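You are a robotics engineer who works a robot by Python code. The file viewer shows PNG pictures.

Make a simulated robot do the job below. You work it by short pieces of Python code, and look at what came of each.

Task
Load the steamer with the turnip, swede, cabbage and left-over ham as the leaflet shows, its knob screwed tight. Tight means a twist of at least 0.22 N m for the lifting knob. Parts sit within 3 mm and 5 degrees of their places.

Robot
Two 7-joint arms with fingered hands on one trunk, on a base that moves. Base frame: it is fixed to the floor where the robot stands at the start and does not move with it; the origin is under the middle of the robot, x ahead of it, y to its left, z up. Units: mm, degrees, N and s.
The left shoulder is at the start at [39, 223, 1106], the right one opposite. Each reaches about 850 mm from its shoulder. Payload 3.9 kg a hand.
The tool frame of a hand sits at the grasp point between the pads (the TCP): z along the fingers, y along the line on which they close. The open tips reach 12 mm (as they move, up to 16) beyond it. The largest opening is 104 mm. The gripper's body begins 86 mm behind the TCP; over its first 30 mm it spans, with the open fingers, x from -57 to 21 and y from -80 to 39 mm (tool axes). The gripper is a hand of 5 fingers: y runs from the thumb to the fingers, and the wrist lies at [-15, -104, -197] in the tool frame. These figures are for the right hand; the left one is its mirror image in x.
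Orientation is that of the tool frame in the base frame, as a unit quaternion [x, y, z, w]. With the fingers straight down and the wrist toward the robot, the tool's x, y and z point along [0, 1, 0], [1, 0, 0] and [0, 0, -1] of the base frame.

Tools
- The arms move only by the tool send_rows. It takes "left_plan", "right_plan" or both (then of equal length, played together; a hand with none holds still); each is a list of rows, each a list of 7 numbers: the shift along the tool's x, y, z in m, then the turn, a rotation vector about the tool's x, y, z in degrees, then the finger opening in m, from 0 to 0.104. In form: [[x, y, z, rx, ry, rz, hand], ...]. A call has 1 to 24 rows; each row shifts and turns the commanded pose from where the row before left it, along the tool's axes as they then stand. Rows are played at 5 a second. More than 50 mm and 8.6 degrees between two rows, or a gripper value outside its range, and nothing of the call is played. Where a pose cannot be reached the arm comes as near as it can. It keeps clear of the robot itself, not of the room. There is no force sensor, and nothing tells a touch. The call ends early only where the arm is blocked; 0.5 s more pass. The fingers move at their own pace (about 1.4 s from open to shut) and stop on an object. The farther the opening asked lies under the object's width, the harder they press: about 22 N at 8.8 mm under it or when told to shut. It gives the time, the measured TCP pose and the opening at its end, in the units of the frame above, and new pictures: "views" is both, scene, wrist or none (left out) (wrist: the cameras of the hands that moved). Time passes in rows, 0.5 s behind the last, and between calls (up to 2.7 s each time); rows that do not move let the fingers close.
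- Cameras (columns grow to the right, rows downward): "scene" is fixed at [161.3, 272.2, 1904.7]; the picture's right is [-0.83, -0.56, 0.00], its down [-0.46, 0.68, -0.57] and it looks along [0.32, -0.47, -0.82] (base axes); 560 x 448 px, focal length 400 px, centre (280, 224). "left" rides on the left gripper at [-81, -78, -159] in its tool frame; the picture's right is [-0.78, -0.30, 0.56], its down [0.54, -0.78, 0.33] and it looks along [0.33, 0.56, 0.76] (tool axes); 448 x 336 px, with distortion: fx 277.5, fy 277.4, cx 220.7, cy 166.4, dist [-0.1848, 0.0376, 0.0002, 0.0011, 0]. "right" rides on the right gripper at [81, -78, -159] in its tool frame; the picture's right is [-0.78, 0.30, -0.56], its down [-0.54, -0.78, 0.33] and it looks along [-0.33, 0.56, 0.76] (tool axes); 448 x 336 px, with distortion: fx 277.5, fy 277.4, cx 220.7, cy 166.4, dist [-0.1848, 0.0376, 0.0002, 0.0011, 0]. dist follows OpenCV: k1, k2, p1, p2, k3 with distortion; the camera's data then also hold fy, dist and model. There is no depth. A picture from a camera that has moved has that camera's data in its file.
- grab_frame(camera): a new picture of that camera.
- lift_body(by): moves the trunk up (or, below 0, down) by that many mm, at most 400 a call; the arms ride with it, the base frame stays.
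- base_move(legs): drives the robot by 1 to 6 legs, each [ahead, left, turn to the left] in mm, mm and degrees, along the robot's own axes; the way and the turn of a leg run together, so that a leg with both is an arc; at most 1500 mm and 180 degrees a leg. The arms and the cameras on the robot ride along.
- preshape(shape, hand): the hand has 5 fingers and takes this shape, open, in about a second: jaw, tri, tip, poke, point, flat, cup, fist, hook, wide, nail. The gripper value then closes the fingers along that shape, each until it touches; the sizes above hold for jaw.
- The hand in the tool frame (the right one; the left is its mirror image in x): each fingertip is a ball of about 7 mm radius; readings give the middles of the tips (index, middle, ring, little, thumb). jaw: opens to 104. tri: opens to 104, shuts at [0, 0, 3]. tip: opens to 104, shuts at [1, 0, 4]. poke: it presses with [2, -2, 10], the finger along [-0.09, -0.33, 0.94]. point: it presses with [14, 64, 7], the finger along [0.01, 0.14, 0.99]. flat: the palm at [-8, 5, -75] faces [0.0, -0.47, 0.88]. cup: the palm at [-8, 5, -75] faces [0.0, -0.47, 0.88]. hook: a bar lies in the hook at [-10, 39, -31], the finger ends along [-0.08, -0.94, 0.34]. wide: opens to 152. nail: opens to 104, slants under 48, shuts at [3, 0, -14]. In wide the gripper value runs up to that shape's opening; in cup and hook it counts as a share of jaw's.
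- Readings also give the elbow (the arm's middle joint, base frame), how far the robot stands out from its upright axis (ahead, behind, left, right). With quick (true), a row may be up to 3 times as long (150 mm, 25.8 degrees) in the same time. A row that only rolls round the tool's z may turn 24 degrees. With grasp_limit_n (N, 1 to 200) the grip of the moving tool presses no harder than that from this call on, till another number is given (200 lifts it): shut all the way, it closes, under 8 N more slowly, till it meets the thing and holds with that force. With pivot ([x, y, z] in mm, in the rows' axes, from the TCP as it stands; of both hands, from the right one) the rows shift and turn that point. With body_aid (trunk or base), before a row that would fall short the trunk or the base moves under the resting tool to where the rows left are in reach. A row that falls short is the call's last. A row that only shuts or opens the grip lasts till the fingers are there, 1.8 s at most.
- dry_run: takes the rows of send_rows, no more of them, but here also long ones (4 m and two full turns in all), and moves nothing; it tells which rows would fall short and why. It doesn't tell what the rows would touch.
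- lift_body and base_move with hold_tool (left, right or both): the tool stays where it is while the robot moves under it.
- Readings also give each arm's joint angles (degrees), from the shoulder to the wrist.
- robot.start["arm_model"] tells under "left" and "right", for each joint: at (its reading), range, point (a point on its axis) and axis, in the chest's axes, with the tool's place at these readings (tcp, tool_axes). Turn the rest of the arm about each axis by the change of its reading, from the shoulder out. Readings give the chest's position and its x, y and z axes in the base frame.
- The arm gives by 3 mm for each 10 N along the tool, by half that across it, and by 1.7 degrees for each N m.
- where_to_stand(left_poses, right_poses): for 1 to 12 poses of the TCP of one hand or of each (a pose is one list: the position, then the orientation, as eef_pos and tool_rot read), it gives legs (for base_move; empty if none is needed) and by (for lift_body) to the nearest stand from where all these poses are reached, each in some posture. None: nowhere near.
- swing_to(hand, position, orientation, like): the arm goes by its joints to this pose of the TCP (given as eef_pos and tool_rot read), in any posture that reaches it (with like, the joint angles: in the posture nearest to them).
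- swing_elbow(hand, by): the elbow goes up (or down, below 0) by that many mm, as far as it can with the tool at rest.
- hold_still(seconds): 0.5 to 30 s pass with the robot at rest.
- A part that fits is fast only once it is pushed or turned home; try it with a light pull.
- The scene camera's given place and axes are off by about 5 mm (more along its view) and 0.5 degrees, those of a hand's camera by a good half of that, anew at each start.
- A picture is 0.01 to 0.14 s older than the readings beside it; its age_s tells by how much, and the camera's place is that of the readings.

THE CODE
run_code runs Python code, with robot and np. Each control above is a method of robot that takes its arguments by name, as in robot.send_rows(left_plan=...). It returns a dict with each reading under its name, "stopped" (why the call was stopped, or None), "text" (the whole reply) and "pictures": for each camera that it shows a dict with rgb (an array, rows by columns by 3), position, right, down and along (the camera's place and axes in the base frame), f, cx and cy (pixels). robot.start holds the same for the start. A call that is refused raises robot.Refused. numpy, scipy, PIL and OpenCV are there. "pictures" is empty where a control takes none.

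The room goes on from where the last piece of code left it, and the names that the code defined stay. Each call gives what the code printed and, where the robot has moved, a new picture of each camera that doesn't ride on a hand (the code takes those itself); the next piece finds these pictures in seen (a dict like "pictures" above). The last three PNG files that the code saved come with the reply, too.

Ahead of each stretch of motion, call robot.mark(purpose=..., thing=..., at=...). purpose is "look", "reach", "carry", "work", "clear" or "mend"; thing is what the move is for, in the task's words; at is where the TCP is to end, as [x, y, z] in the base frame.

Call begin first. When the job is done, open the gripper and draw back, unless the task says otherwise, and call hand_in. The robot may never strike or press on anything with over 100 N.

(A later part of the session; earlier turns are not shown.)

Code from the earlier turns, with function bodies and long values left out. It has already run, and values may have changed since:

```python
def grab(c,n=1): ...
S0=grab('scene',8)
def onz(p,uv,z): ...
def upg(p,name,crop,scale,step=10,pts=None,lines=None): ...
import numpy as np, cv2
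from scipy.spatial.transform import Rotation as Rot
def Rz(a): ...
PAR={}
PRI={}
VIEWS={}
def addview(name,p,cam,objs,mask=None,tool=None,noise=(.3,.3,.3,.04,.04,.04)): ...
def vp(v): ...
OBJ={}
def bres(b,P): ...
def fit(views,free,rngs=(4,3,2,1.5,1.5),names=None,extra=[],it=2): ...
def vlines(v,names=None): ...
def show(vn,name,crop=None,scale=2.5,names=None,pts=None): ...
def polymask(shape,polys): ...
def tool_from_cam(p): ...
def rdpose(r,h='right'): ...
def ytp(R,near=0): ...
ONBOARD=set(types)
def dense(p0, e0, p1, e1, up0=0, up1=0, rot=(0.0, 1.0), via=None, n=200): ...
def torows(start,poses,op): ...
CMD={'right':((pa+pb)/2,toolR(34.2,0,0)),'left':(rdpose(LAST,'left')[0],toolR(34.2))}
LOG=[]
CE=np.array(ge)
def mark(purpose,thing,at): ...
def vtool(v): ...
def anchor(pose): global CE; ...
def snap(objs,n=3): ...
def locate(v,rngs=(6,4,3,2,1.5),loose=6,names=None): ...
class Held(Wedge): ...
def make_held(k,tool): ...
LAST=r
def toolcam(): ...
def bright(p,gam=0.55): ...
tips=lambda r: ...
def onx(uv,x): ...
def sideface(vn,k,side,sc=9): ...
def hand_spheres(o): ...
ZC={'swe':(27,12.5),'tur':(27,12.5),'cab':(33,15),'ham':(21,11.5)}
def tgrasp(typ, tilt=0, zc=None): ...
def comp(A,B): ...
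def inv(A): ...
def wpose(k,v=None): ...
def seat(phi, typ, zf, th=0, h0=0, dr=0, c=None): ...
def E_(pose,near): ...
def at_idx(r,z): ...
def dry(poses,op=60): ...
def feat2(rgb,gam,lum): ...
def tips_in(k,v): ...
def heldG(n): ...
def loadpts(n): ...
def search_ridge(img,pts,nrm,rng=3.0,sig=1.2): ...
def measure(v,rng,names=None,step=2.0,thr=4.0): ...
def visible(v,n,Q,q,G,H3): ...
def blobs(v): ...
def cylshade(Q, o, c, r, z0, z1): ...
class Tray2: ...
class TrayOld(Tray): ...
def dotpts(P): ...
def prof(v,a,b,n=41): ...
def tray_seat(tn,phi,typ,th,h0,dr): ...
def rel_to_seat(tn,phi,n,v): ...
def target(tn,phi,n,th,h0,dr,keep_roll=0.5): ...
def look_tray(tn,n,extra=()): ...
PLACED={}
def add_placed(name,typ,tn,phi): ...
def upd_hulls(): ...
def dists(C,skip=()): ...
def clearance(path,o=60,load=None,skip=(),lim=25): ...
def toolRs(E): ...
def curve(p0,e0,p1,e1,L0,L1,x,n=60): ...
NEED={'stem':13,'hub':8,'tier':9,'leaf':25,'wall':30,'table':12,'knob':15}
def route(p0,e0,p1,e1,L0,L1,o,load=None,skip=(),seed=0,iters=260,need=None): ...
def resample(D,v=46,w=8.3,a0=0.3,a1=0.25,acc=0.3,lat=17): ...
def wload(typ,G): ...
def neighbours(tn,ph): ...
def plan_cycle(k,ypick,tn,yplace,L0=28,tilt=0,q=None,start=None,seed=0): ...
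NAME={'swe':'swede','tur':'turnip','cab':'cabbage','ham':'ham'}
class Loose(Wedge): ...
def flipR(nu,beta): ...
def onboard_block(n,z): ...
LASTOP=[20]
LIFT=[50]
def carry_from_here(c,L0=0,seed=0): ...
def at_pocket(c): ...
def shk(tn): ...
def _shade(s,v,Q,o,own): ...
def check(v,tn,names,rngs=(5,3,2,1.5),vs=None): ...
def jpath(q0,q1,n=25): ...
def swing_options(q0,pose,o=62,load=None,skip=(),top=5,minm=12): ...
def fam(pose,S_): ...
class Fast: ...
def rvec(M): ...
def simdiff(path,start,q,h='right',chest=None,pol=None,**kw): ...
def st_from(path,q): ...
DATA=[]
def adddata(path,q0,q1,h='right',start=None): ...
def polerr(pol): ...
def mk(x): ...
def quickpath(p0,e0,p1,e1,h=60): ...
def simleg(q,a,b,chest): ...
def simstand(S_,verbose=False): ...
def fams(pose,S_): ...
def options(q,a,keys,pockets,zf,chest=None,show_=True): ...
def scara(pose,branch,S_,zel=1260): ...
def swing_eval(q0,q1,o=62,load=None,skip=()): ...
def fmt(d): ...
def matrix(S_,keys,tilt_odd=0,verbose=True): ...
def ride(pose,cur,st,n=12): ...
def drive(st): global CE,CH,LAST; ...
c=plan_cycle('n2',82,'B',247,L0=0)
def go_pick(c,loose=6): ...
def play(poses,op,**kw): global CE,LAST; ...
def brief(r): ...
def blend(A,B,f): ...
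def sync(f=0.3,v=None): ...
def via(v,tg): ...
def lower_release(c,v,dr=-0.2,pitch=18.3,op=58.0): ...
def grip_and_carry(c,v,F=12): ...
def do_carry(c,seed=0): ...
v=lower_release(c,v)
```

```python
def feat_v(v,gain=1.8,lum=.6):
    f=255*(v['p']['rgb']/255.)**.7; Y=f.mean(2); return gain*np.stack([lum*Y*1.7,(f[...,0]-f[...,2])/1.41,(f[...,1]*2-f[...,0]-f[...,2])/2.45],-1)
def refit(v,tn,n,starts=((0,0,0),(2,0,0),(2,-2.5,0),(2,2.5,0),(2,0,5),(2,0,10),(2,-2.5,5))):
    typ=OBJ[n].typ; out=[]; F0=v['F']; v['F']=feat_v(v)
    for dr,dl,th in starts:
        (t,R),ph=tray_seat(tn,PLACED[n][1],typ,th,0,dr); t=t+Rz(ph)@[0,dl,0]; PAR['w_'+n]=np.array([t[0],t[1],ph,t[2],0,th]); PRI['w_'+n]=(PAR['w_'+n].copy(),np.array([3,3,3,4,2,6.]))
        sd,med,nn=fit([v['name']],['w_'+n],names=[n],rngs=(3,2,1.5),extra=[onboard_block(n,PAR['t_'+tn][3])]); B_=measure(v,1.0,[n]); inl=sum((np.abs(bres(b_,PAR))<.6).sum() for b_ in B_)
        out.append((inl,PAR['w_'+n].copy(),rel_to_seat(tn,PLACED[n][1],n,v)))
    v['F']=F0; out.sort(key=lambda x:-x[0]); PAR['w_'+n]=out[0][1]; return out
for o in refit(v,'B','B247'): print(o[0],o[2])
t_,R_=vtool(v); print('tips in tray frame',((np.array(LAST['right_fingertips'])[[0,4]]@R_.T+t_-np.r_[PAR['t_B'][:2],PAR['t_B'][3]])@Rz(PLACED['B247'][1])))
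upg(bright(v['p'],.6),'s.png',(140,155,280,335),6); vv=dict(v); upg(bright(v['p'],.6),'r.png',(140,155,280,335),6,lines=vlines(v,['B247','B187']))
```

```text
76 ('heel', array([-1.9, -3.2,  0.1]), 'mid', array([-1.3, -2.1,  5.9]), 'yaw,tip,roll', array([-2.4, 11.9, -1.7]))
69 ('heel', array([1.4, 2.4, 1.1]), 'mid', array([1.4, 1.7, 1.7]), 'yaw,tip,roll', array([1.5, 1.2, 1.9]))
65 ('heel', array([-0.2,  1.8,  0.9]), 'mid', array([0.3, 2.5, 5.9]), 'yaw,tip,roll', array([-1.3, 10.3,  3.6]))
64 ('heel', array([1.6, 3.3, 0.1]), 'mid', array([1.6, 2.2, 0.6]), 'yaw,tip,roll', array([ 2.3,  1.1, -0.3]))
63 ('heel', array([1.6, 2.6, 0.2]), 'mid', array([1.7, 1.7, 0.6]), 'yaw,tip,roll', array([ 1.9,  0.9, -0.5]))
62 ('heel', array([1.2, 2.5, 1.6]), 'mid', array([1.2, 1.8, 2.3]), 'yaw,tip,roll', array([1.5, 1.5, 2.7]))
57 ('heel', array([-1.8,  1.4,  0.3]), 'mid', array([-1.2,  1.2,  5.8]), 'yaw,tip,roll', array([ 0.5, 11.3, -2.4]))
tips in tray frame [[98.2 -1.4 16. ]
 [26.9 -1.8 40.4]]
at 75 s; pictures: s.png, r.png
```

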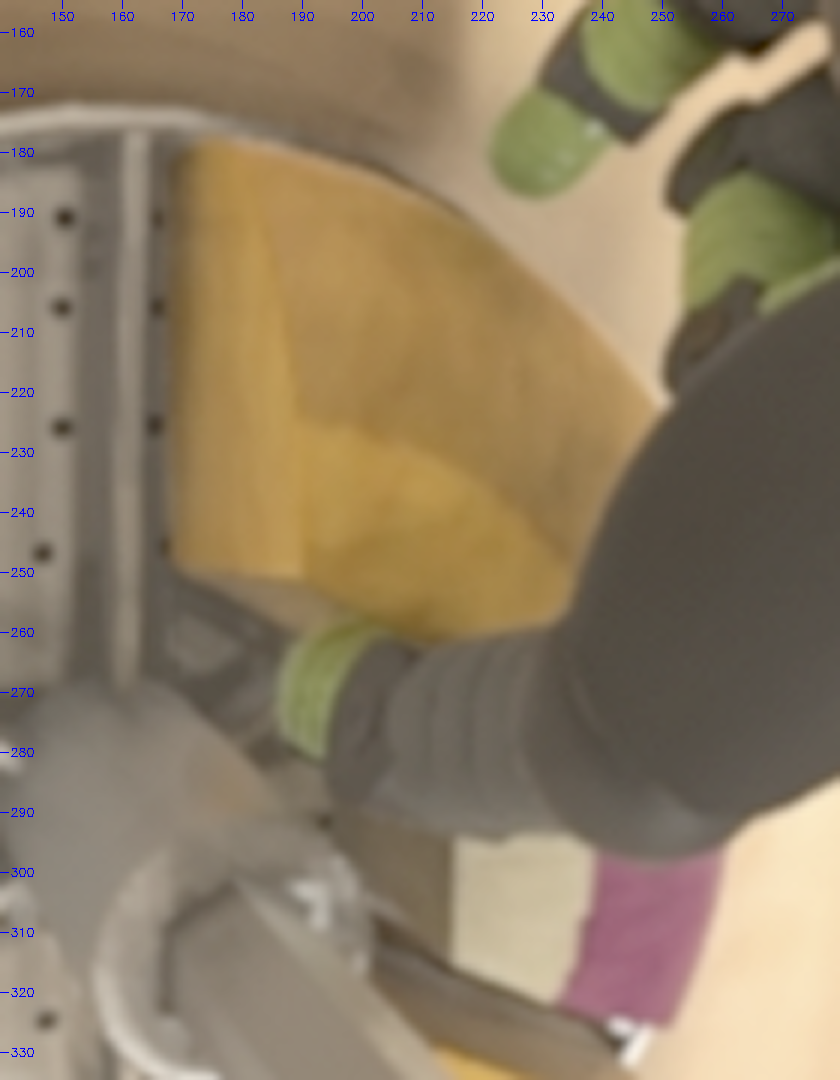

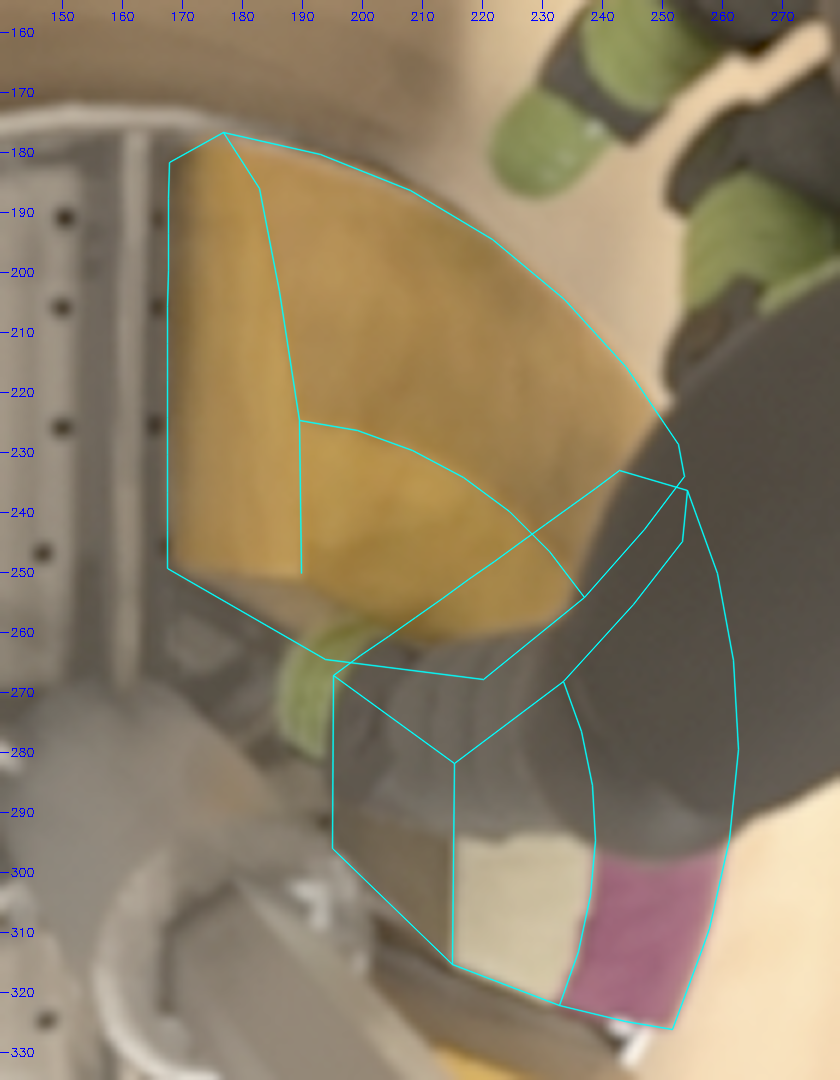

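```python
p0,Rg=CMD['right']; mark('clear','swede',p0+[0,0,30]); inw=-Rz(PLACED['B247'][1])[:,0]
play([(p0+inw*a+[0,0,z],Rg) for a,z in ((1,3),(1.5,9),(1.5,18),(0,28))],58)
v=snap(['B']+list(PLACED),4); o=locate(v,names=['B'],rngs=(5,3,2,1.5),loose=3); sync(.3,v)
for o in refit(v,'B','B247')[:3]: print(o[0],o[2])
for o in refit(v,'B','B187',((0,0,0),(2,0,0)))[:2]: print(o[0],o[2])
upg(bright(v['p'],.6),'r.png',(120,155,280,335),6,lines=vlines(v,['B247','B187']))
```

```text
t 76.3 pos [ 541.7 -841.6  957.2] ytp [247.3   0.4  18.2] err [0.  0.2 1.3] op 58.1 q [  58  129 -121   66  -63   52  -89] elb z 1340.6
92 ('heel', array([-1. , -1.6,  0.1]), 'mid', array([-0.9, -0.3,  1.9]), 'yaw,tip,roll', array([-2.7,  3.7, -0.6]))
92 ('heel', array([-1. , -1.6,  0.1]), 'mid', array([-0.9, -0.3,  1.9]), 'yaw,tip,roll', array([-2.7,  3.6, -0.6]))
91 ('heel', array([-1. , -1.6,  0.1]), 'mid', array([-0.9, -0.3,  2. ]), 'yaw,tip,roll', array([-2.7,  3.7, -0.6]))
40 ('heel', array([1.5, 0.5, 0. ]), 'mid', array([1.5, 0.2, 0.2]), 'yaw,tip,roll', array([ 0.7,  0.4, -0.2]))
39 ('heel', array([0.9, 0.6, 0.3]), 'mid', array([0.9, 0.2, 0.7]), 'yaw,tip,roll', array([ 0.8,  0.8, -0.7]))
at 76 s; pictures: scene, r.png
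```

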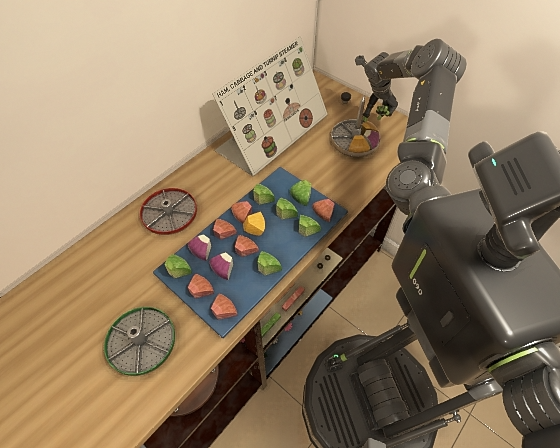

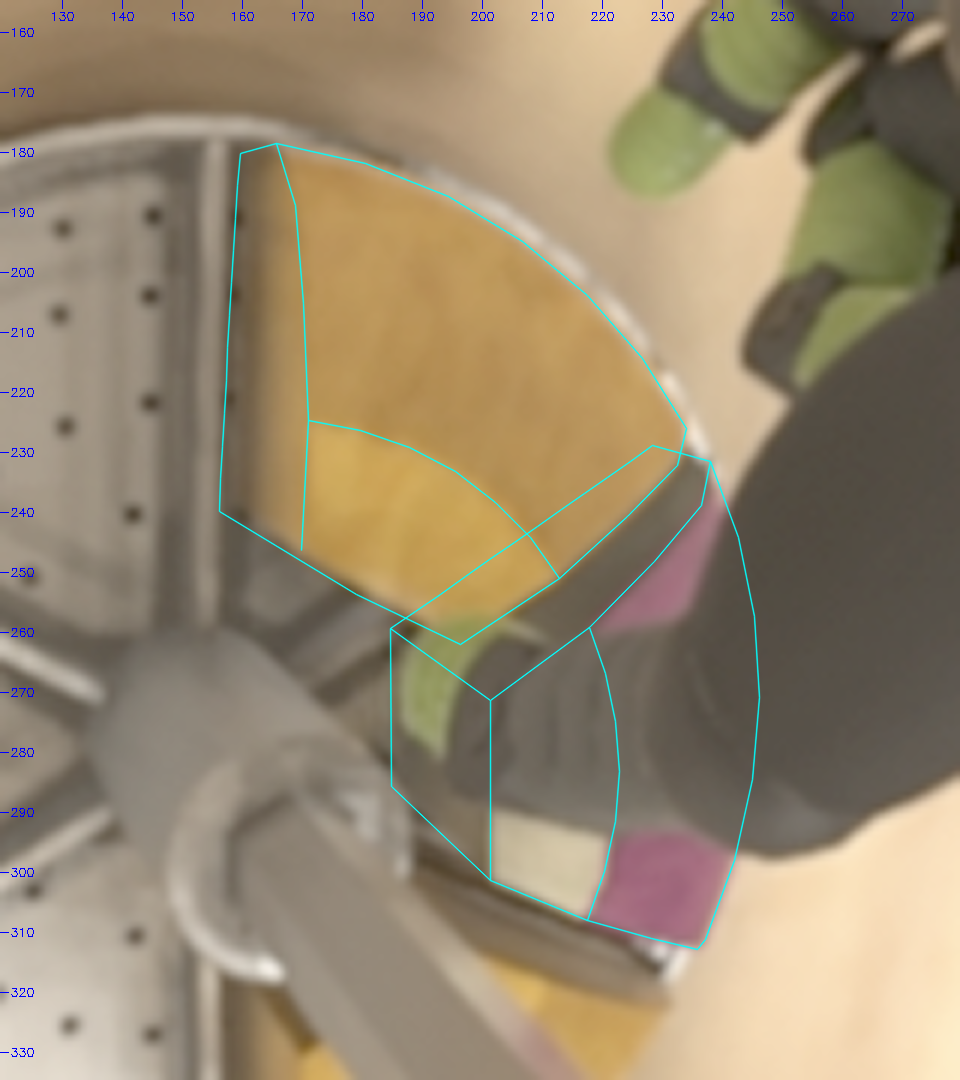

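```python
SEEN={'B247':[v['name']],'B187':['R26','R27',v['name']],'P127':['R17','R21']}
LASTOP[0]=58
c=plan_cycle('m2',84,'B',307,L0=3)
ok=dry(c['A'][::2]+[c['gp']]+c['B'][::2])
c2=plan_cycle('m2',84,'B',-53,L0=3)
ok=dry(c2['A'][::2]+[c2['gp']]+c2['B'][::2])
```

```text
m2 reach 25 len 832 {('hand', 'stem'): (12.9, 4)}
 rows 26 err 0.0 margin 0 (J2,row 19) end 12 maxdq 10 q [-54. 132.   4. 102.  50.   7.  55.] elbow [ 552. -346. 1364.] arm {'stem': (57, 0)} {}
  carry 32 len 849 {('hand', 'stem'): (13.0, 54)}
 rows 32 err 0.0 margin 3 (J2,row 3) end 19 maxdq 12 q [  74.  126. -121.   55.  -63.   45. -153.] elbow [ 348. -653. 1290.] arm {'stem': (30, 31)} {}
DRY: every row is in reach
m2 reach 25 len 832 {('hand', 'stem'): (12.9, 4)}
 rows 26 err 0.0 margin 0 (J2,row 19) end 12 maxdq 10 q [-54. 132.   4. 102.  50.   7.  55.] elbow [ 552. -346. 1364.] arm {'stem': (57, 0)} {}
  carry 24 len 846 {('hand', 'stem'): (13.0, 71)}
 rows 24 err 0.0 margin 5 (J2,row 2) end 20 maxdq 11 q [-46.  98. -99.  55.  75.  50. 146.] elbow [ 509. -536. 1272.] arm {'stem': (30, 23)} {}
DRY: every row is in reach
at 76 s; pictures: scene
```

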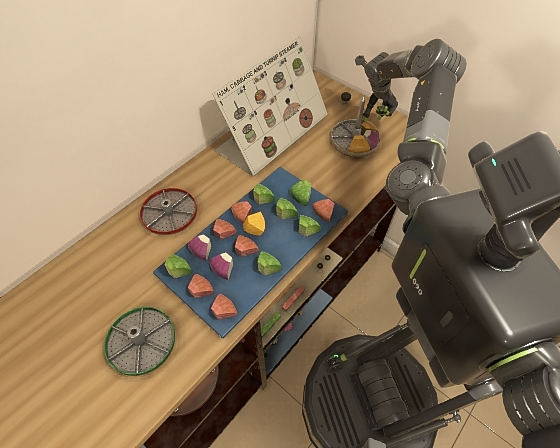

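```python
resample.__defaults__=(48.5,8.5,0.35,0.3,0.33,18)
c=plan_cycle('m2',84,'B',-53,L0=3)
v=go_pick(c)
if v and v['ok']: v=grip_and_carry(c,v)
elif v: show(v['name'],'r.png',None,2)
```

```text
m2 reach 24 len 830 {('hand', 'stem'): (12.9, 4)}
 rows 25 err 0.0 margin 0 (J2,row 18) end 12 maxdq 10 q [-54. 132.   4. 102.  50.   7.  55.] elbow [ 552. -346. 1364.] arm {'stem': (58, 0)} {}
  carry 23 len 843 {('hand', 'stem'): (13.0, 71)}
 rows 23 err 0.0 margin 5 (J2,row 2) end 20 maxdq 12 q [-46.  98. -99.  55.  75.  50. 146.] elbow [ 509. -536. 1272.] arm {'stem': (30, 22)} {}
DRY: every row is in reach
t 82.1 pos [614.2 -89.6 946.8] ytp [83.7  0.2  0.9] err [ 0.1 -0.9  0.9] op 61.1 q [-46 131   2 106  17   6  89] elb z 1383.8
R29 board fit 0.23 418 view-cmd [0.3 1.7 1.5] view-cam [-0.2 -0.3  1.4] piece moved [ 0.2 -0.1  0.1] 1.24 23
at 82 s; pictures: scene, r.png
```

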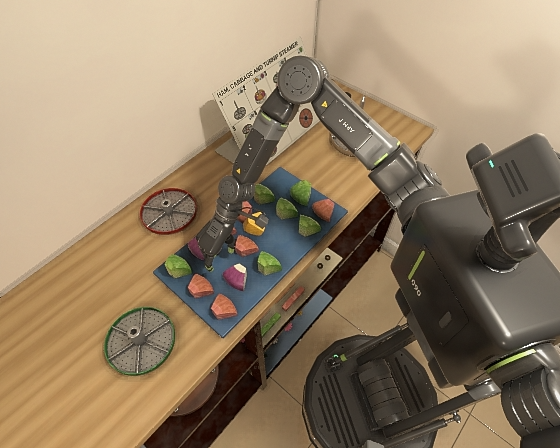

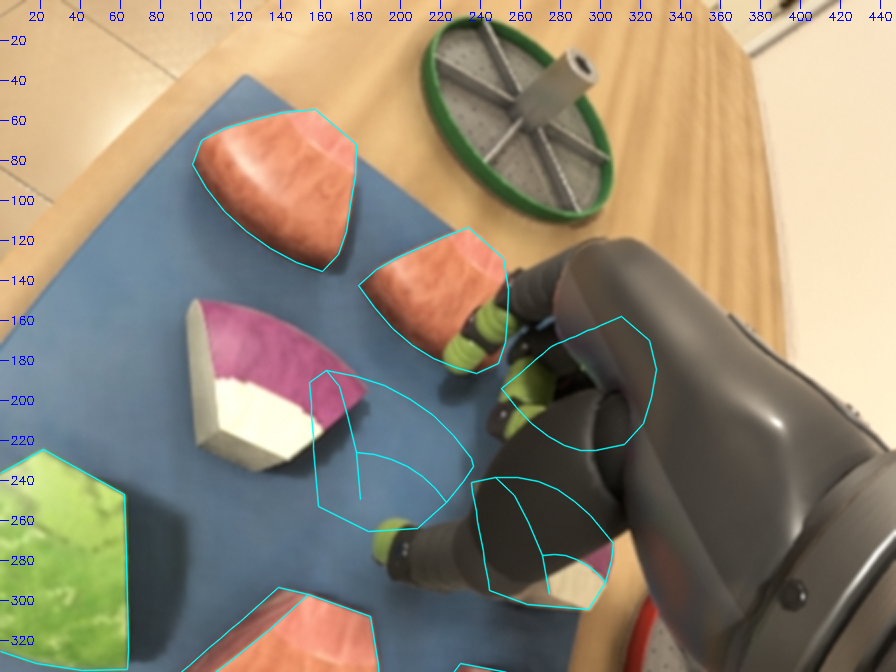

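```python
S10=grab('scene',6); mS=polymask(S0['rgb'].shape,[[(195,245),(205,215),(218,180),(250,120),(280,130),(250,185),(252,205),(268,205),(268,222),(240,222),(235,250),(216,275),(203,272)]])
vs=addview('S10',S10,'scene',list(ONBOARD),mS)
c0=onz(vp(vs),(235.5,276.5),912); PAR['w_m2']=np.array([c0[0],c0[1],84.]); PRI['w_m2']=(PAR['w_m2'].copy(),np.array([20,20,20.]))
print(fit(['S10',v['name']],['w_m2'],names=['m2'],rngs=(8,6,4,3,2,1.5))[1:],PAR['w_m2'])
for k in sorted(ONBOARD-{'U'}):
    w0=PAR['w_'+k].copy(); pr=PRI['w_'+k]; PRI['w_'+k]=(w0.copy(),np.array([10,10,10.]))
    try: fit(['S10',v['name']],['w_'+k],names=[k],rngs=(3,2,1.5)); print(k,(PAR['w_'+k]-w0).round(1),end='; ')
    except Exception: print(k,'unseen',end='; ')
    PAR['w_'+k]=w0; PRI['w_'+k]=pr
A,s0,q0,q1,_=DATA[-1]; qs=simdiff(A,s0,q0); print()
for p,q_ in zip(A,qs): print(p[0].round(),ytp(p[1],160).round(),q_.round())
show('S10','s.png',(150,170,340,330),6)
```

```text
(np.float64(0.18998629405455963), 216) [559.  -87.5  88.8]
f1 [ 0.2 -0.  -0.2]; f2 [ 1.3 -0.7  1.7]; f3 unseen; f4b unseen; f5 [-0.1 -0.8 -0.7]; m1 [-0.  -0.1 -0.5]; m2 [ 0. -0.  0.]; m3 [ 0.   0.  -0.6]; m5b [ 0.1 -0.3 -0.7]; m6 [-0.3  0.2  0.4]; n1 [-0.  -0.2  0. ]; n3 [ 0.   0.1 -0.3]; n5 [-0.2 -0.4 -0.1]; n6 [-0.2  0.8 -0.9]; 
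[ 535. -837.  966.] [247.   0.  18.] [  57.  130. -121.   67.  -62.   52.  -89.]
[ 521. -824.  973.] [244.   0.  18.] [  52.  133. -120.   74.  -61.   50.  -84.]
[ 503. -801.  980.] [236.   0.  17.] [  44.  134. -118.   82.  -59.   48.  -74.]
[ 489. -770.  988.] [228.   0.  16.] [  35.  136. -115.   91.  -55.   46.  -63.]
[ 481. -736.  996.] [219.   0.  15.] [  26.  136. -111.   98.  -50.   45.  -54.]
[ 479. -699. 1003.] [211.   0.  14.] [  18.  137. -105.  104.  -44.   45.  -45.]
[ 481. -660. 1010.] [202.   0.  14.] [ 11. 138. -99. 108. -38.  46. -37.]
[ 487. -620. 1016.] [194.   0.  13.] [  4. 140. -92. 111. -31.  48. -30.]
[ 497. -578. 1021.] [186.   0.  12.] [ -1. 141. -85. 113. -23.  50. -22.]
[ 508. -535. 1026.] [177.   0.  11.] [ -7. 143. -78. 114. -14.  53. -15.]
[ 522. -490. 1029.] [169.   0.  10.] [-12. 144. -71. 114.  -6.  55.  -8.]
[ 537. -446. 1032.] [160.   0.   9.] [-17. 146. -64. 113.   3.  57.  -1.]
[ 552. -400. 1033.] [152.   0.   8.] [-20. 146. -57. 111.  10.  58.   9.]
[ 567. -355. 1033.] [143.   0.   7.] [-22. 146. -51. 109.  15.  58.  19.]
[ 582. -309. 1032.] [135.   0.   7.] [-25. 147. -45. 108.  22.  57.  27.]
[ 594. -264. 1028.] [126.   0.   6.] [-28. 147. -39. 106.  27.  53.  36.]
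[ 605. -220. 1023.] [118.   0.   5.] [-31. 147. -33. 105.  32.  49.  44.]
[ 612. -179. 1015.] [109.   0.   4.] [-34. 147. -27. 104.  37.  43.  51.]
[ 616. -140. 1005.] [101.   0.   3.] [-37. 147. -21. 104.  42.  35.  57.]
[ 617. -111.  993.] [93.  0.  2.] [-39. 146. -15. 104.  48.  27.  59.]
[615. -95. 983.] [88.  0.  2.] [-41. 144. -11. 106.  51.  20.  60.]
[614. -89. 976.] [84.  0.  1.] [-41. 141.  -8. 107.  53.  14.  60.]
[614. -89. 960.] [84. -0.  1.] [-44. 139.  -5. 106.  53.  12.  59.]
[614. -89. 946.] [84. -0.  1.] [-47. 136.  -3. 105.  52.  10.  57.]
at 82 s; pictures: s.png
```

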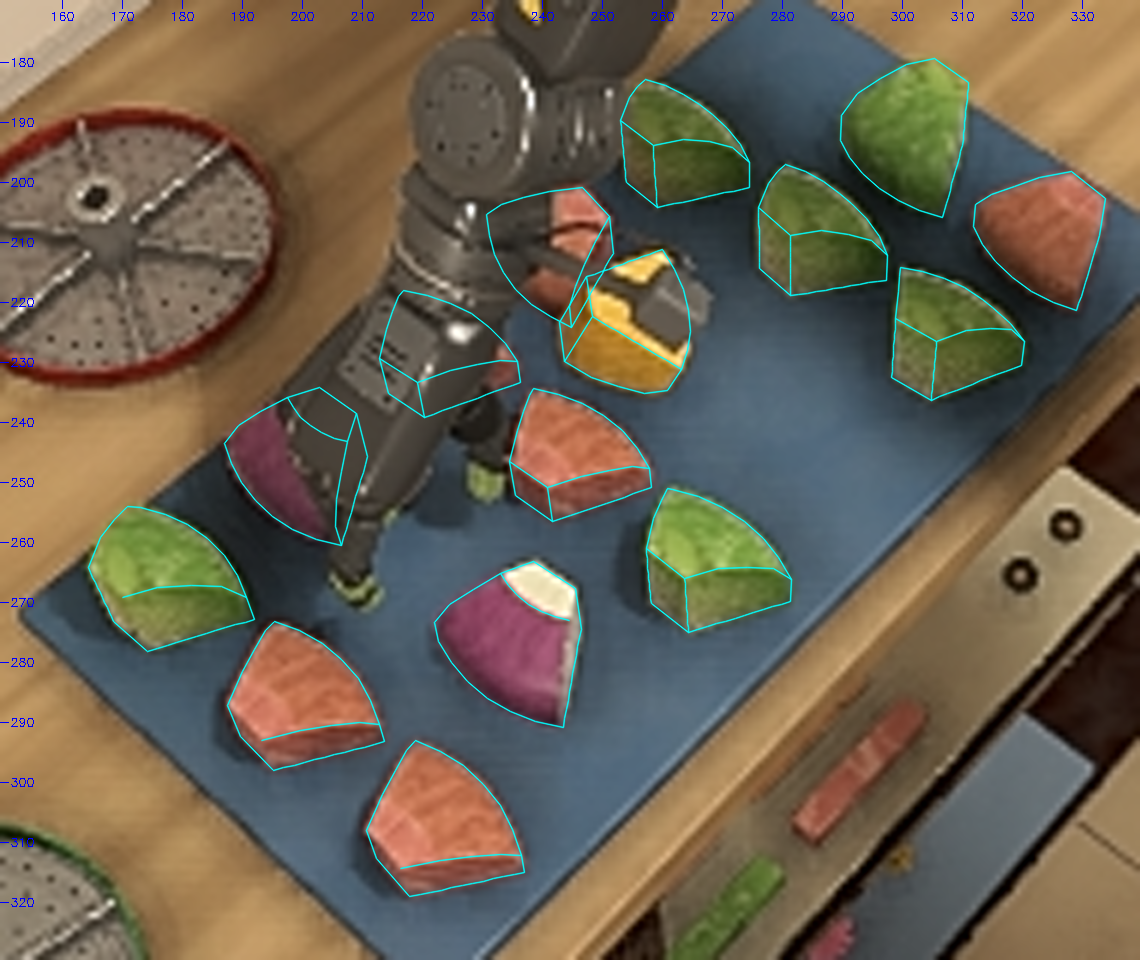

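```python
def rehover(c,v):
    k=c['k']; upd_hulls(); sync(.3,v); gp=comp(wpose(k),c['G']); ge=E_(gp,c['ge'][0]); c['gp'],c['ge']=gp,ge
    A=resample(dense(CMD['right'][0],CE,gp[0]+[0,0,32],ge,up0=25,up1=25),v=30); print(clearance(A,62,lim=15))
    mark('mend',NAME[c['typ']],gp[0]); play(A,62)
    v=snap(list(ONBOARD)); o=locate(v,rngs=(6,4,3,2,1.5),loose=3,names=[x for x in ONBOARD if x!='U']); w0=PAR['w_'+k].copy(); key='w_'+k; PRI[key]=(w0.copy(),np.array([1,1,1.]))
    sd,med,n=fit([v['name']],[key],names=[k],rngs=(2,1.5)); print(v['name'],'board fit',round(o[1],2),o[2],'piece moved',PAR[key]-w0,round(med,2),n); v['ok']=o[1]<.4 and med<.4 and n>90
    return v
v=rehover(c,v)
if v['ok']: v=grip_and_carry(c,v)
else: show(v['name'],'r.png',None,2)
```

```text
{('hand', 'm2'): (4.1, 5)}
t 83.7 pos [558.7 -84.1 946.6] ytp [88.7  0.1  1. ] err [-0.4 -0.8  0.7] op 61.1 q [-45 131   3 115  16   0  87] elb z 1388.6
R30 board fit 0.25 486 piece moved [0.  0.  0.2] 0.31 167
t 86.1 pos [559.3 -85.2 913. ] ytp [89.3 -0.2  1.5] err [ 0.2 -1.3  0.3] op 47.0 q [-53 129   8 112  15  -1  84] elb z 1356.1
gripped [-0.6 -0.3  0.2] 0.3 [[86.8, -1.1, 11.2], [24.2, -1.5, 14.0]]
carry 24 {('hand', 'stem'): (13.0, 71)}
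 rows 24 err 0.0 margin 7 (J2,row 11) end 21 maxdq 10 q [ -45.   97. -101.   54.   75.   51.  147.] elbow [ 507. -536. 1269.] arm {'stem': (30, 23)} {}
DRY: every row is in reach
t 92.1 pos [ 605.2 -830.   937.6] ytp [-53.4  -0.1  18.5] err [0.7 1.7 0.1] op 46.5 q [ -10  101 -122   56   61   44  149] elb z 1297.1
R32 tray fit 0.28 443 view corr [-0.8  0.7  2.2 -0.3 -0.8  0.1] held [-0.2 -0.5  0.2  0.4  0.2  0.3] 0.17 144
('heel', array([-2.7,  1.2, 15.6]), 'mid', array([-1.3,  1.1, 24.1]), 'yaw,tip,roll', array([ 0.1, 18. ,  1.1])) [[86.6, -1.7, 11.1], [24.5, -0.9, 13.8]]
at 92 s; pictures: scene, r.png
```

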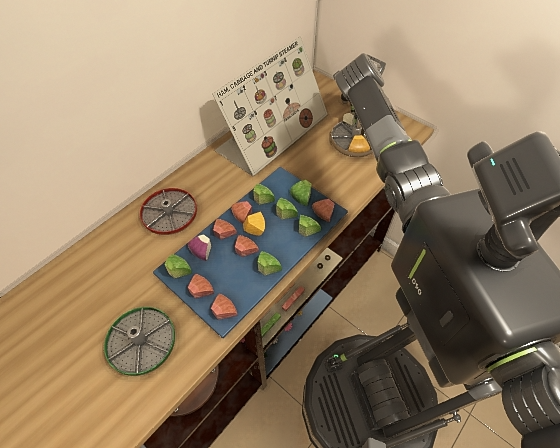

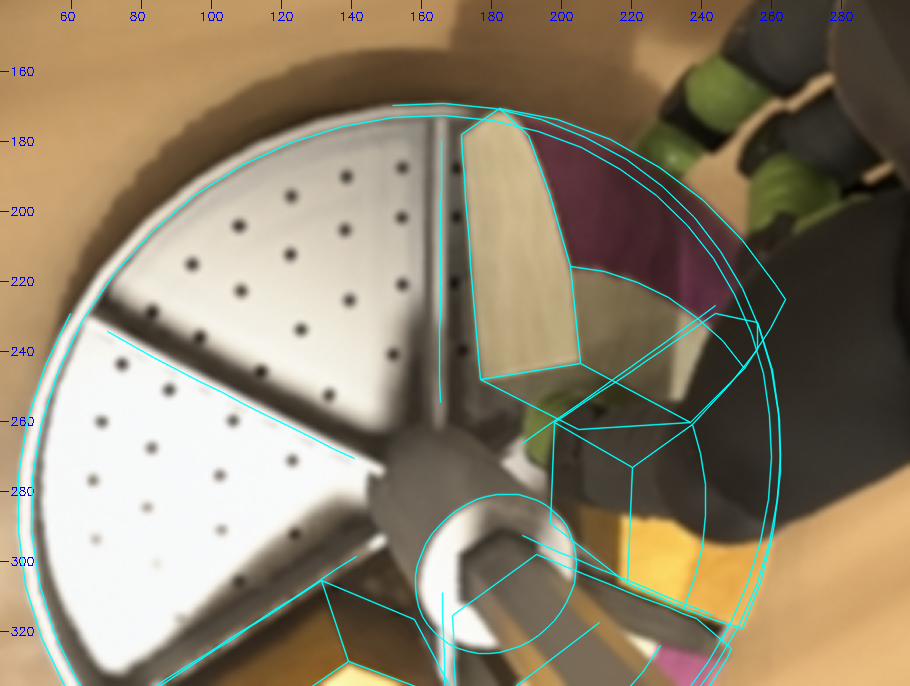

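```python
def at_pocket(c):
    Hn=c['Hn']
    if LAST['right_opening']<43: print('LOST'); return None
    others=[p for p in PLACED if PLACED[p][0]==c['tn']]
    v=snap([c['tn'],Hn]+others,4); o=locate(v,names=[c['tn']]+(others if len(others)>=4 else []),rngs=(8,6,4,3,2,1.5),loose=3); sd,med,nn=fit([v['name']],['w_'+Hn],names=[Hn],rngs=(5,4,3,2,1.5))
    print(v['name'],'tray fit',np.round(o[1],2),o[2],'view corr',PAR['v_'+v['name']],'held',PAR['w_'+Hn],round(med,2),nn)
    print(rel_to_seat(c['tn'],c['ph'],Hn,v),tips_in(Hn,v).round(1).tolist()); show(v['name'],'r.png',(40,140,300,336),3.5); return v
def joint(tn,n,views):
    typ=OBJ[n].typ; (t,R),ph=tray_seat(tn,PLACED[n][1],typ,0,0,0.8); PRI['w_'+n]=(np.array([t[0],t[1],ph,t[2],0,0]),np.array([3,3,4,2,2,2.])); F0={k:VIEWS[k]['F'] for k in views}
    for k in views: VIEWS[k]['F']=feat_v(VIEWS[k])
    sd,med,nn=fit(views,['w_'+n],names=[n],rngs=(5,4,3,2,1.5),extra=[onboard_block(n,PAR['t_'+tn][3])])
    for k in views: VIEWS[k]['F']=F0[k]
    o=rel_to_seat(tn,PLACED[n][1],n,None); print(' ',n,'mid',o[3],'yaw,tip,roll',o[5],round(med,2),nn)
PAR['v_'+v['name']][:]=0; o=locate(v,names=['B'],rngs=(6,4,3,2,1.5),loose=3); print(o[1:],PAR['v_'+v['name']]); print(rel_to_seat('B',c['ph'],c['Hn'],v))
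SEEN['B247'].append(v['name']); SEEN['P127'].append(v['name'])
for n in SEEN: joint('B',n,SEEN[n])
upg(bright(v['p'],.7),'r.png',(100,160,280,336),5,lines=vlines(v))
```

```text
(np.float64(0.18751052892214673), 379) [-3.2  1.9  0.6  0.  -0.1  0.3]
('heel', array([-3. ,  1.3, 17. ]), 'mid', array([-1.7,  1.3, 25.2]), 'yaw,tip,roll', array([-0. , 17.3,  0.7]))
  B247 mid [-0.1 -0.6  0.7] yaw,tip,roll [-2.8  2.   0.4] 0.45 190
  B187 mid [1.4 0.2 0.5] yaw,tip,roll [ 0.8  0.5 -0.6] 0.25 179
  P127 mid [ 0.9 -0.4  0.1] yaw,tip,roll [ 0.7  0.7 -0.8] 0.25 234
at 92 s; pictures: r.png
```

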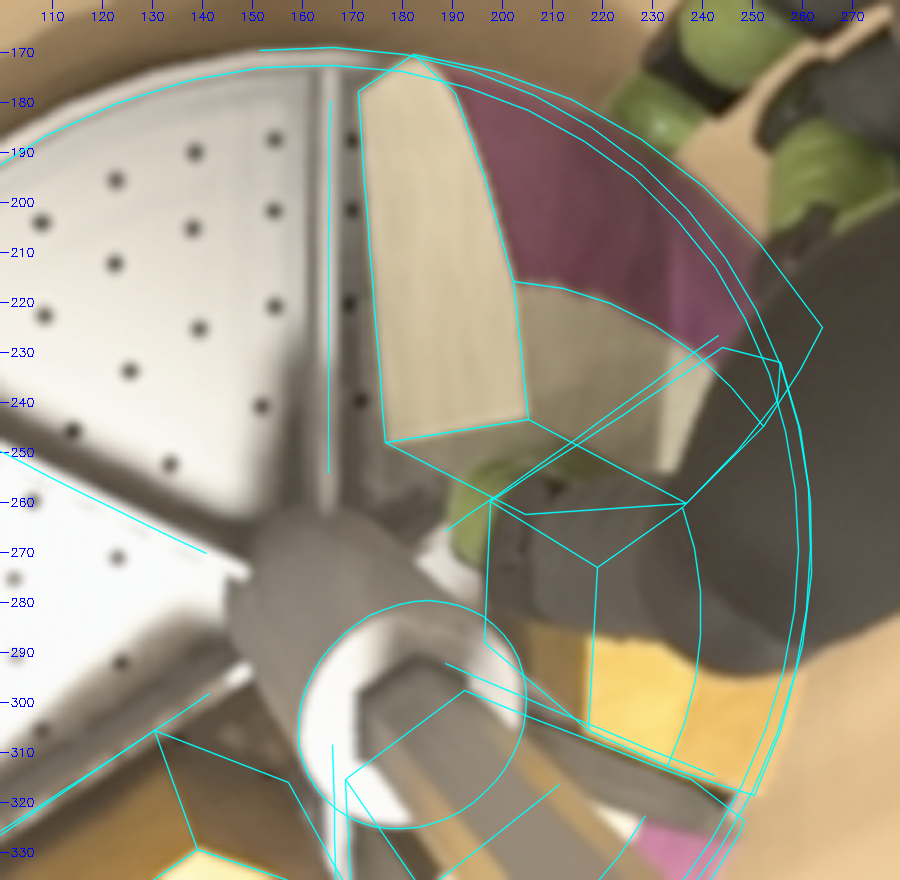

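```python
def lower_release(c,v,dr=-0.2,pitch=18.3,op=58.0):
    Hn=c['Hn']; tn=c['tn']; typ=c['typ']; G=heldG(Hn); T=PAR['t_'+tn]; sh=shk(tn)
    th=pitch-ytp(G[1])[2]; pl=comp(tray_seat(tn,c['ph'],typ,th,0,dr)[0],G)
    ix=pl[0]+pl[1]@[0,31.6,3.7]; off=max(0,np.linalg.norm(ix[:2]-T[:2])-sh[0]); h0=T[3]+sh[1]+np.sqrt(49-min(off,6)**2)+0.6-ix[2]
    pl=via(v,(pl[0]+[0,0,h0],pl[1])); p0=CMD['right'][0]; d=pl[0]-p0; print('th %.1f h0 %.1f'%(th,h0),'move',d)
    n=3 if d[2]>-14 else 4; path=[]
    for fz,fx in zip({3:(.25,.7,1),4:(.15,.5,.85,1)}[n],{3:(.7,1,1),4:(.6,1,1,1)}[n]):
        path.append((p0+d*[fx,fx,fz],blend(CMD['right'],pl,fx)[1]))
    mark('carry',NAME[typ],pl[0]); r=play(path+[path[-1]]*2,[0]*(n+1)+[op]); LASTOP[0]=op
    inw=-Rz(c['ph'])[:,0]; p0,Rg=CMD['right']; up=30 if typ!='cab' else 38
    mark('clear',NAME[typ],p0+[0,0,up]); play([(p0+inw*a+[0,0,z*up/30],Rg) for a,z in ((1,3),(1.5,10),(1.2,20),(-1,30))],op)
    nm=add_placed('%s%d'%(tn,round(c['ph'])%360),typ,tn,c['ph']); NEED[nm]=11; others=[p for p in PLACED if PLACED[p][0]==tn and p!=nm]
    v=snap([tn,nm]+others,4); o=locate(v,names=[tn]+(others if len(others)>=4 else []),rngs=(5,3,2,1.5),loose=3); print('tray fit',round(o[1],2),o[2],PAR['v_'+v['name']]); sync(.3,v)
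    for o in refit(v,tn,nm)[:2]: print(o[0],o[2][2:])
    SEEN[nm]=[v['name']]; joint(tn,nm,SEEN[nm])
    for p in others: SEEN[p].append(v['name'])
    upg(bright(v['p'],.7),'r.png',(60,150,280,336),4,lines=vlines(v,[nm]+others)); return v
v=lower_release(c,v)
```

```text
th 17.1 h0 8.7 move [ 0.7 -2.9 -8.4]
t 94.1 pos [ 606.2 -833.4  931.9] ytp [-52.9   0.4  18.1] err [1.  0.8 2.6] op 60.4 q [ -10  100 -123   55   61   43  149] elb z 1295.0
t 95.4 pos [ 604.8 -834.9  960.9] ytp [-52.8   0.5  18.1] err [-1.   0.1  1.6] op 59.3 q [ -11  103 -123   57   61   46  149] elb z 1307.8
tray fit 0.22 394 [-2.9  3.3  0.5 -0.2  0.   0.1]
119 ('mid', array([ 1.7, -0.3,  1.3]), 'yaw,tip,roll', array([-2.4,  0. ,  1.8]))
114 ('mid', array([ 2.3, -1. ,  0.8]), 'yaw,tip,roll', array([-1.9, -1. ,  1.1]))
  B307 mid [ 1.6 -0.3  1.3] yaw,tip,roll [-2.5  0.1  1.8] 0.23 138
at 95 s; pictures: scene, r.png
```

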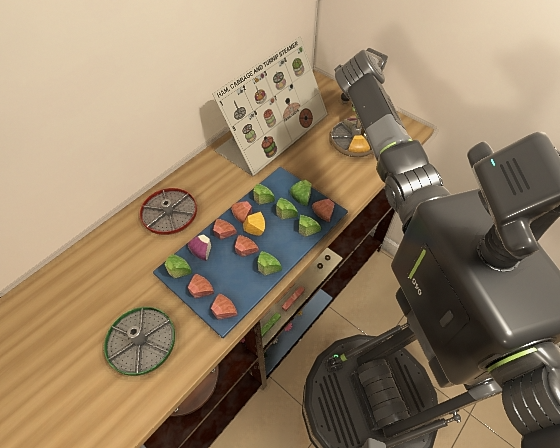

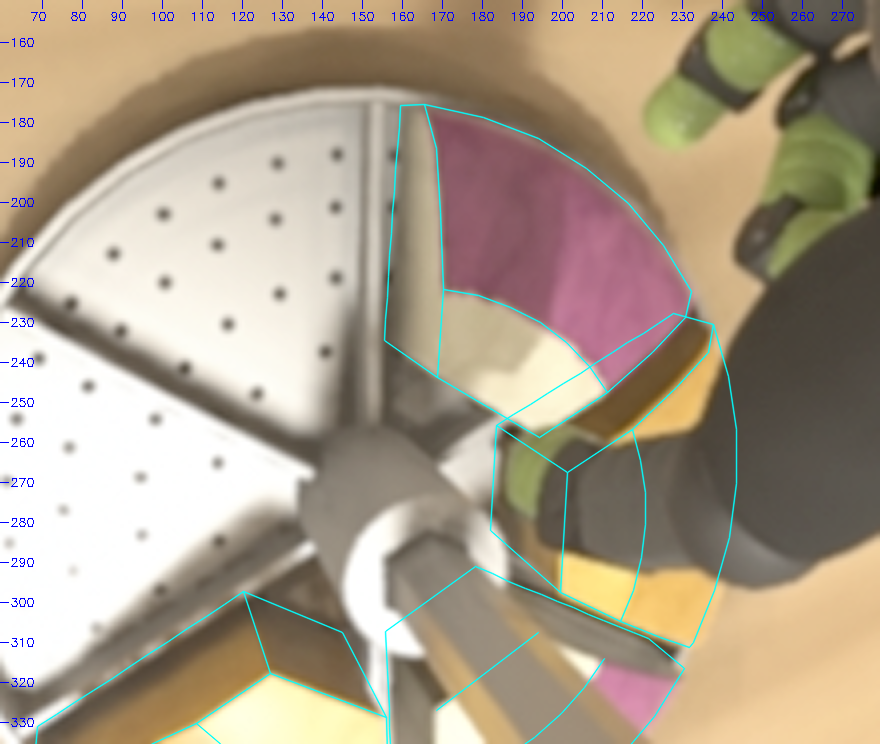

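```python
import inspect
names=[k for k,v in globals().items() if inspect.isfunction(v) and v.__module__ in (None,'__main__',__name__)]
have=[];no=[]
for n in names:
    try: inspect.getsource(globals()[n]); have.append(n)
    except Exception as e: no.append(n)
print('HAVE',have); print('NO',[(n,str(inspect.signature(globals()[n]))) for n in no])
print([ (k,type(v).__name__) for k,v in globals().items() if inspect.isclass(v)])
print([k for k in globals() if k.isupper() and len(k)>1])
```

```text
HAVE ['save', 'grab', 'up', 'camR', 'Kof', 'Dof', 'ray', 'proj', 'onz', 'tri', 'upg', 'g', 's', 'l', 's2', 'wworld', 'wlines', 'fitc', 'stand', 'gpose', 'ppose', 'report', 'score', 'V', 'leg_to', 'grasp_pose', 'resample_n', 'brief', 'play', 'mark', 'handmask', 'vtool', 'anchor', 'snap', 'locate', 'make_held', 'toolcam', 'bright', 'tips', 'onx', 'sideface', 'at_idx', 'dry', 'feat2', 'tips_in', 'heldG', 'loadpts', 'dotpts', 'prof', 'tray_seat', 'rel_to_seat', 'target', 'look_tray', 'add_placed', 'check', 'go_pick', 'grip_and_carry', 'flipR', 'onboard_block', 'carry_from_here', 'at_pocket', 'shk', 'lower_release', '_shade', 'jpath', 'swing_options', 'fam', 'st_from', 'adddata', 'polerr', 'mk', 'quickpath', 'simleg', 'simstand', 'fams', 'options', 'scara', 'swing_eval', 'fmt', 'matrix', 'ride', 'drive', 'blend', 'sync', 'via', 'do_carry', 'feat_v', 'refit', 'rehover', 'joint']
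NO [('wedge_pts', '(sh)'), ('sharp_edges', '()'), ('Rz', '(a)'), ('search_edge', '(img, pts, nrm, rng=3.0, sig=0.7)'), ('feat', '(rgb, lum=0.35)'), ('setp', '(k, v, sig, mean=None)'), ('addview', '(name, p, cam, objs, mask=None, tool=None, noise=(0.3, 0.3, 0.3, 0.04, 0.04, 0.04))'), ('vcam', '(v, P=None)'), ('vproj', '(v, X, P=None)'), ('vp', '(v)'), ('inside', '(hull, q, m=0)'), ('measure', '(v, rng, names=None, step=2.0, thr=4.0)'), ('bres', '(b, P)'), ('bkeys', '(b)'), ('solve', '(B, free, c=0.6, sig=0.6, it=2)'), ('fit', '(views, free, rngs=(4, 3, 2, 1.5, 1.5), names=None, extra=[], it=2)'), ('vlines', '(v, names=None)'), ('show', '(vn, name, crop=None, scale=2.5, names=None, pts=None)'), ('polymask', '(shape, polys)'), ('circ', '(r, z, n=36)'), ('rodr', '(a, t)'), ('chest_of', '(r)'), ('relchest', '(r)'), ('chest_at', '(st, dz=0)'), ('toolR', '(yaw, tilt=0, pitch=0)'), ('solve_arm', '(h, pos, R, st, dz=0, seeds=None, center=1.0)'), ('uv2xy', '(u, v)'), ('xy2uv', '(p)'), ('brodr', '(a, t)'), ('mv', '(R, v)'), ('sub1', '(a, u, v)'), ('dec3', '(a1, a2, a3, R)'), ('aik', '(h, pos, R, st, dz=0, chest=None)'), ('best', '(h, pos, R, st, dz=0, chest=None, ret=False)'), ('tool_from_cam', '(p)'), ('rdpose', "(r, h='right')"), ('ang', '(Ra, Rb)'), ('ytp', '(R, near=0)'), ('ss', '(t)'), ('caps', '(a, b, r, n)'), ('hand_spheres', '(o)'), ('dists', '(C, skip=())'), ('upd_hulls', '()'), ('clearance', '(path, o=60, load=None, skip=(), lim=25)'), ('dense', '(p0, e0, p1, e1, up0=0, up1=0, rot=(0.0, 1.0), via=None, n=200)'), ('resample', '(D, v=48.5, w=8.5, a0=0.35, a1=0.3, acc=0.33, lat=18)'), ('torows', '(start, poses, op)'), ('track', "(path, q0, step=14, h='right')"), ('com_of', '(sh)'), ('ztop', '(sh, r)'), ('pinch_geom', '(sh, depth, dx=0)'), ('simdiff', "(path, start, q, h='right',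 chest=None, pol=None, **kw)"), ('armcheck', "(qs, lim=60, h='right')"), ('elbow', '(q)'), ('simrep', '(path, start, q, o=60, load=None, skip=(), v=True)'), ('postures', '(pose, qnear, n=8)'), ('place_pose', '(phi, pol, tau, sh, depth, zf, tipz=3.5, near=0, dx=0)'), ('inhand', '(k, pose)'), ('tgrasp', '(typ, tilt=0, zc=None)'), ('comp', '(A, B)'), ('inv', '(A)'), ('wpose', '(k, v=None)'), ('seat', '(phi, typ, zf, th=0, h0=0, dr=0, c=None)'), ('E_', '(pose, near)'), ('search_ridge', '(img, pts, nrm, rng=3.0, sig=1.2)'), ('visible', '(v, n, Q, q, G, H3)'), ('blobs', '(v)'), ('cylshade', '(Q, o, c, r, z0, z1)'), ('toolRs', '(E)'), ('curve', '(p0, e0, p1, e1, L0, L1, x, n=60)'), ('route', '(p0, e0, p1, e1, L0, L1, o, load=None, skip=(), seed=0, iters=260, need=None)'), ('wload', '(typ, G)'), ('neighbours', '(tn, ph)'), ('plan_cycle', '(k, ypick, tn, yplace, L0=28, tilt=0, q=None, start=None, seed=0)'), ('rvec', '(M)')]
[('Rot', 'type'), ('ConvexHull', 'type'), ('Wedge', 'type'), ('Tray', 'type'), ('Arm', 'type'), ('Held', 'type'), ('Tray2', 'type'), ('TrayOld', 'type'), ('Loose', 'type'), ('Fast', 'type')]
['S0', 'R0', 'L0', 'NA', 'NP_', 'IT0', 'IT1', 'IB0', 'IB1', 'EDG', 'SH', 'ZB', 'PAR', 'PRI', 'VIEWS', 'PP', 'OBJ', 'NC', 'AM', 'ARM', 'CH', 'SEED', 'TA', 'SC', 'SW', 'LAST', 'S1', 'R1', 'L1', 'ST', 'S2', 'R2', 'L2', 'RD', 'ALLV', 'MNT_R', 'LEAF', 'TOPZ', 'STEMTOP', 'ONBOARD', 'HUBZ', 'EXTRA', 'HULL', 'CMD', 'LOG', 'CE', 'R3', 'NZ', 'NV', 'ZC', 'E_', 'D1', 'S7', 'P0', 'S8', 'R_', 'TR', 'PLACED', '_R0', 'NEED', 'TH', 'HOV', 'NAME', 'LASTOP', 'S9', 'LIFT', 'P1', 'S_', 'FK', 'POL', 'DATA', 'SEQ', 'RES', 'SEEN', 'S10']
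at 95 s; pictures: none, as the robot has not moved
```

```python
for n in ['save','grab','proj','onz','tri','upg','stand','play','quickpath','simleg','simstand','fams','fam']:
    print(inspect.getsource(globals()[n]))
p=grab('scene',4); upg(p,'s.png',None,2.2)
pr=grab('right',3); upg(bright(pr,.7),'r.png',None,2.2)
```

```text
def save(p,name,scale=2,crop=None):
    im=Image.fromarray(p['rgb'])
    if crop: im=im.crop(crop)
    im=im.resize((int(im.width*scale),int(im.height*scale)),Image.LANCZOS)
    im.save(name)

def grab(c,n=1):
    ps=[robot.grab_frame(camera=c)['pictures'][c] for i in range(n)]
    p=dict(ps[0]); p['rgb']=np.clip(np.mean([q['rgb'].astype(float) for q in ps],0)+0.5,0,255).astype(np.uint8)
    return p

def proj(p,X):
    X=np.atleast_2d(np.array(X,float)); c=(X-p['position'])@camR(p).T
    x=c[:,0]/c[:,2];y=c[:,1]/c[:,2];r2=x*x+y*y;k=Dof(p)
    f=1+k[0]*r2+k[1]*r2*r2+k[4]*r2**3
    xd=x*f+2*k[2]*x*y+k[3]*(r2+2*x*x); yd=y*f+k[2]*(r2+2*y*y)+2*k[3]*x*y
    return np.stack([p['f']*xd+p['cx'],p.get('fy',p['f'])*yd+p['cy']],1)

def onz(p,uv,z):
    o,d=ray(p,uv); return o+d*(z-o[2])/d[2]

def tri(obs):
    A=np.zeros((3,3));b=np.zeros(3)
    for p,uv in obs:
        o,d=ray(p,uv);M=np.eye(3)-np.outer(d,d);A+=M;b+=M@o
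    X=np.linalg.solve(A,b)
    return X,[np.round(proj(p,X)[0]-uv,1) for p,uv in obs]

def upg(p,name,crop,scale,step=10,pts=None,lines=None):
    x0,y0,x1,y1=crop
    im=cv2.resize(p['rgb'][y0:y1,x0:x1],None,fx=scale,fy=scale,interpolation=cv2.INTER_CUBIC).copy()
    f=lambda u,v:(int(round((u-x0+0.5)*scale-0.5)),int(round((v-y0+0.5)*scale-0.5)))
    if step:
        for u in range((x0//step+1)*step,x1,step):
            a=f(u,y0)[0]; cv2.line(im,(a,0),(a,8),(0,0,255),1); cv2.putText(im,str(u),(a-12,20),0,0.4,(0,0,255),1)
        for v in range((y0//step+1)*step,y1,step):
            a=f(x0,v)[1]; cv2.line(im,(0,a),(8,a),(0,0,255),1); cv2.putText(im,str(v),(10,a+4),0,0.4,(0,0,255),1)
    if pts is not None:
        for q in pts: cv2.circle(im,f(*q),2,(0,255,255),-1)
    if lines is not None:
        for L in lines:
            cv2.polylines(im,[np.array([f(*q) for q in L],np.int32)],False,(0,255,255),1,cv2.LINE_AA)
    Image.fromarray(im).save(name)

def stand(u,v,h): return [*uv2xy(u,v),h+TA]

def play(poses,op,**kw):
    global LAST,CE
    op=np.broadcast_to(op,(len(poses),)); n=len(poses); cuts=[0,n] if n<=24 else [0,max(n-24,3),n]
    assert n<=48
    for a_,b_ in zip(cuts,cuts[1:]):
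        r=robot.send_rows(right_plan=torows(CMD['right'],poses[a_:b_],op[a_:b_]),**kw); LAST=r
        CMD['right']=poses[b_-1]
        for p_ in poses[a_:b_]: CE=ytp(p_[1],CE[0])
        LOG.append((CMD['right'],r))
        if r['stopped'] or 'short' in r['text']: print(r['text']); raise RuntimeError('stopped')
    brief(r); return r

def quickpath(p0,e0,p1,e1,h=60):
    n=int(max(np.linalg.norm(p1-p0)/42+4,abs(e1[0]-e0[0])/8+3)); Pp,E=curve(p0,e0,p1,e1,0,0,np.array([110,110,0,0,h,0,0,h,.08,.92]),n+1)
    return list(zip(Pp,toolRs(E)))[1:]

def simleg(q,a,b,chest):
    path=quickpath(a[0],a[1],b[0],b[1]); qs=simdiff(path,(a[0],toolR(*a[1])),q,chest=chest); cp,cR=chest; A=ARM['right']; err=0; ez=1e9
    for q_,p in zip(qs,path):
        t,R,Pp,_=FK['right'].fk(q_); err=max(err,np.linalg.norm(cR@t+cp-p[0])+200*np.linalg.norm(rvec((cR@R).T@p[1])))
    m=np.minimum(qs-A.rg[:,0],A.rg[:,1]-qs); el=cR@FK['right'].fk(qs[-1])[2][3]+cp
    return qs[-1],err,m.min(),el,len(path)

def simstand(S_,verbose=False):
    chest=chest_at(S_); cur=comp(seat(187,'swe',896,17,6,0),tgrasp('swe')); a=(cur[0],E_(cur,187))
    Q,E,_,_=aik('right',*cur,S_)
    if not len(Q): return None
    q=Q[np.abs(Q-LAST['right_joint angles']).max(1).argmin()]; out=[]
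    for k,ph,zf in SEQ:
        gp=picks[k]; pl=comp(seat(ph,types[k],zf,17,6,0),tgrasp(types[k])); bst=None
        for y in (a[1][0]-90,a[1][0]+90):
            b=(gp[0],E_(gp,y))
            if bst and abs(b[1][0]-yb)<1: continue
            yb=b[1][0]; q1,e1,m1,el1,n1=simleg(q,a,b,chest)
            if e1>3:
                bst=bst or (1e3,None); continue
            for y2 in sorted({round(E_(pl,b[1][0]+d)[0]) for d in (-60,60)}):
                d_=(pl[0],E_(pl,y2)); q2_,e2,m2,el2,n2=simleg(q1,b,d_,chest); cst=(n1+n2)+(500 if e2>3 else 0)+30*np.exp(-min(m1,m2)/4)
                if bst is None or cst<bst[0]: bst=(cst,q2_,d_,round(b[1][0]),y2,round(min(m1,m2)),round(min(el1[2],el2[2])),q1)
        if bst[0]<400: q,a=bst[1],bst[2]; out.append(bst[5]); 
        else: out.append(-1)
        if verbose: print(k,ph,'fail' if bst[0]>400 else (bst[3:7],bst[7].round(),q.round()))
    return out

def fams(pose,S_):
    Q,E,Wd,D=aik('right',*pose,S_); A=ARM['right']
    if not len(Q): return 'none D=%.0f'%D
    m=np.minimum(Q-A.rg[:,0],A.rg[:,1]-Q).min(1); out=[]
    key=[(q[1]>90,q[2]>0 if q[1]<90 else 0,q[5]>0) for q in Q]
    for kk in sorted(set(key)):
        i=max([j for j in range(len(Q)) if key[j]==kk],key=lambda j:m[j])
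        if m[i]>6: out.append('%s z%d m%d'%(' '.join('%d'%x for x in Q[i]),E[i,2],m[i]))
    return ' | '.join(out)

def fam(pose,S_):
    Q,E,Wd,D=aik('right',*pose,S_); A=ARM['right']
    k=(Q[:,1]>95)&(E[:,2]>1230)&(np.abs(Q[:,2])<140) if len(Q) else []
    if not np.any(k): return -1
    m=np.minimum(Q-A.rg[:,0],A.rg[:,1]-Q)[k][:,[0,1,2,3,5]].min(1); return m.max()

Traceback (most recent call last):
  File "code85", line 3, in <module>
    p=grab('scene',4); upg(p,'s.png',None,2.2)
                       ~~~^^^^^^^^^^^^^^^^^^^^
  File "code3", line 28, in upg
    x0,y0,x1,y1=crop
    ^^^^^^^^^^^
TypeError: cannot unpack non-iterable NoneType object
at 95 s; pictures: none, as the robot has not moved
```

```python
upg(p,'s.png',(0,0,560,448),2.2,step=40)
pr=grab('right',3); upg(bright(pr,.7),'r.png',(0,0,448,336),2.4,step=40)
pl_=grab('left',3); upg(bright(pl_,.7),'l.png',(0,0,448,336),2,step=40)
```

```text
at 95 s; pictures: s.png, r.png, l.png
```

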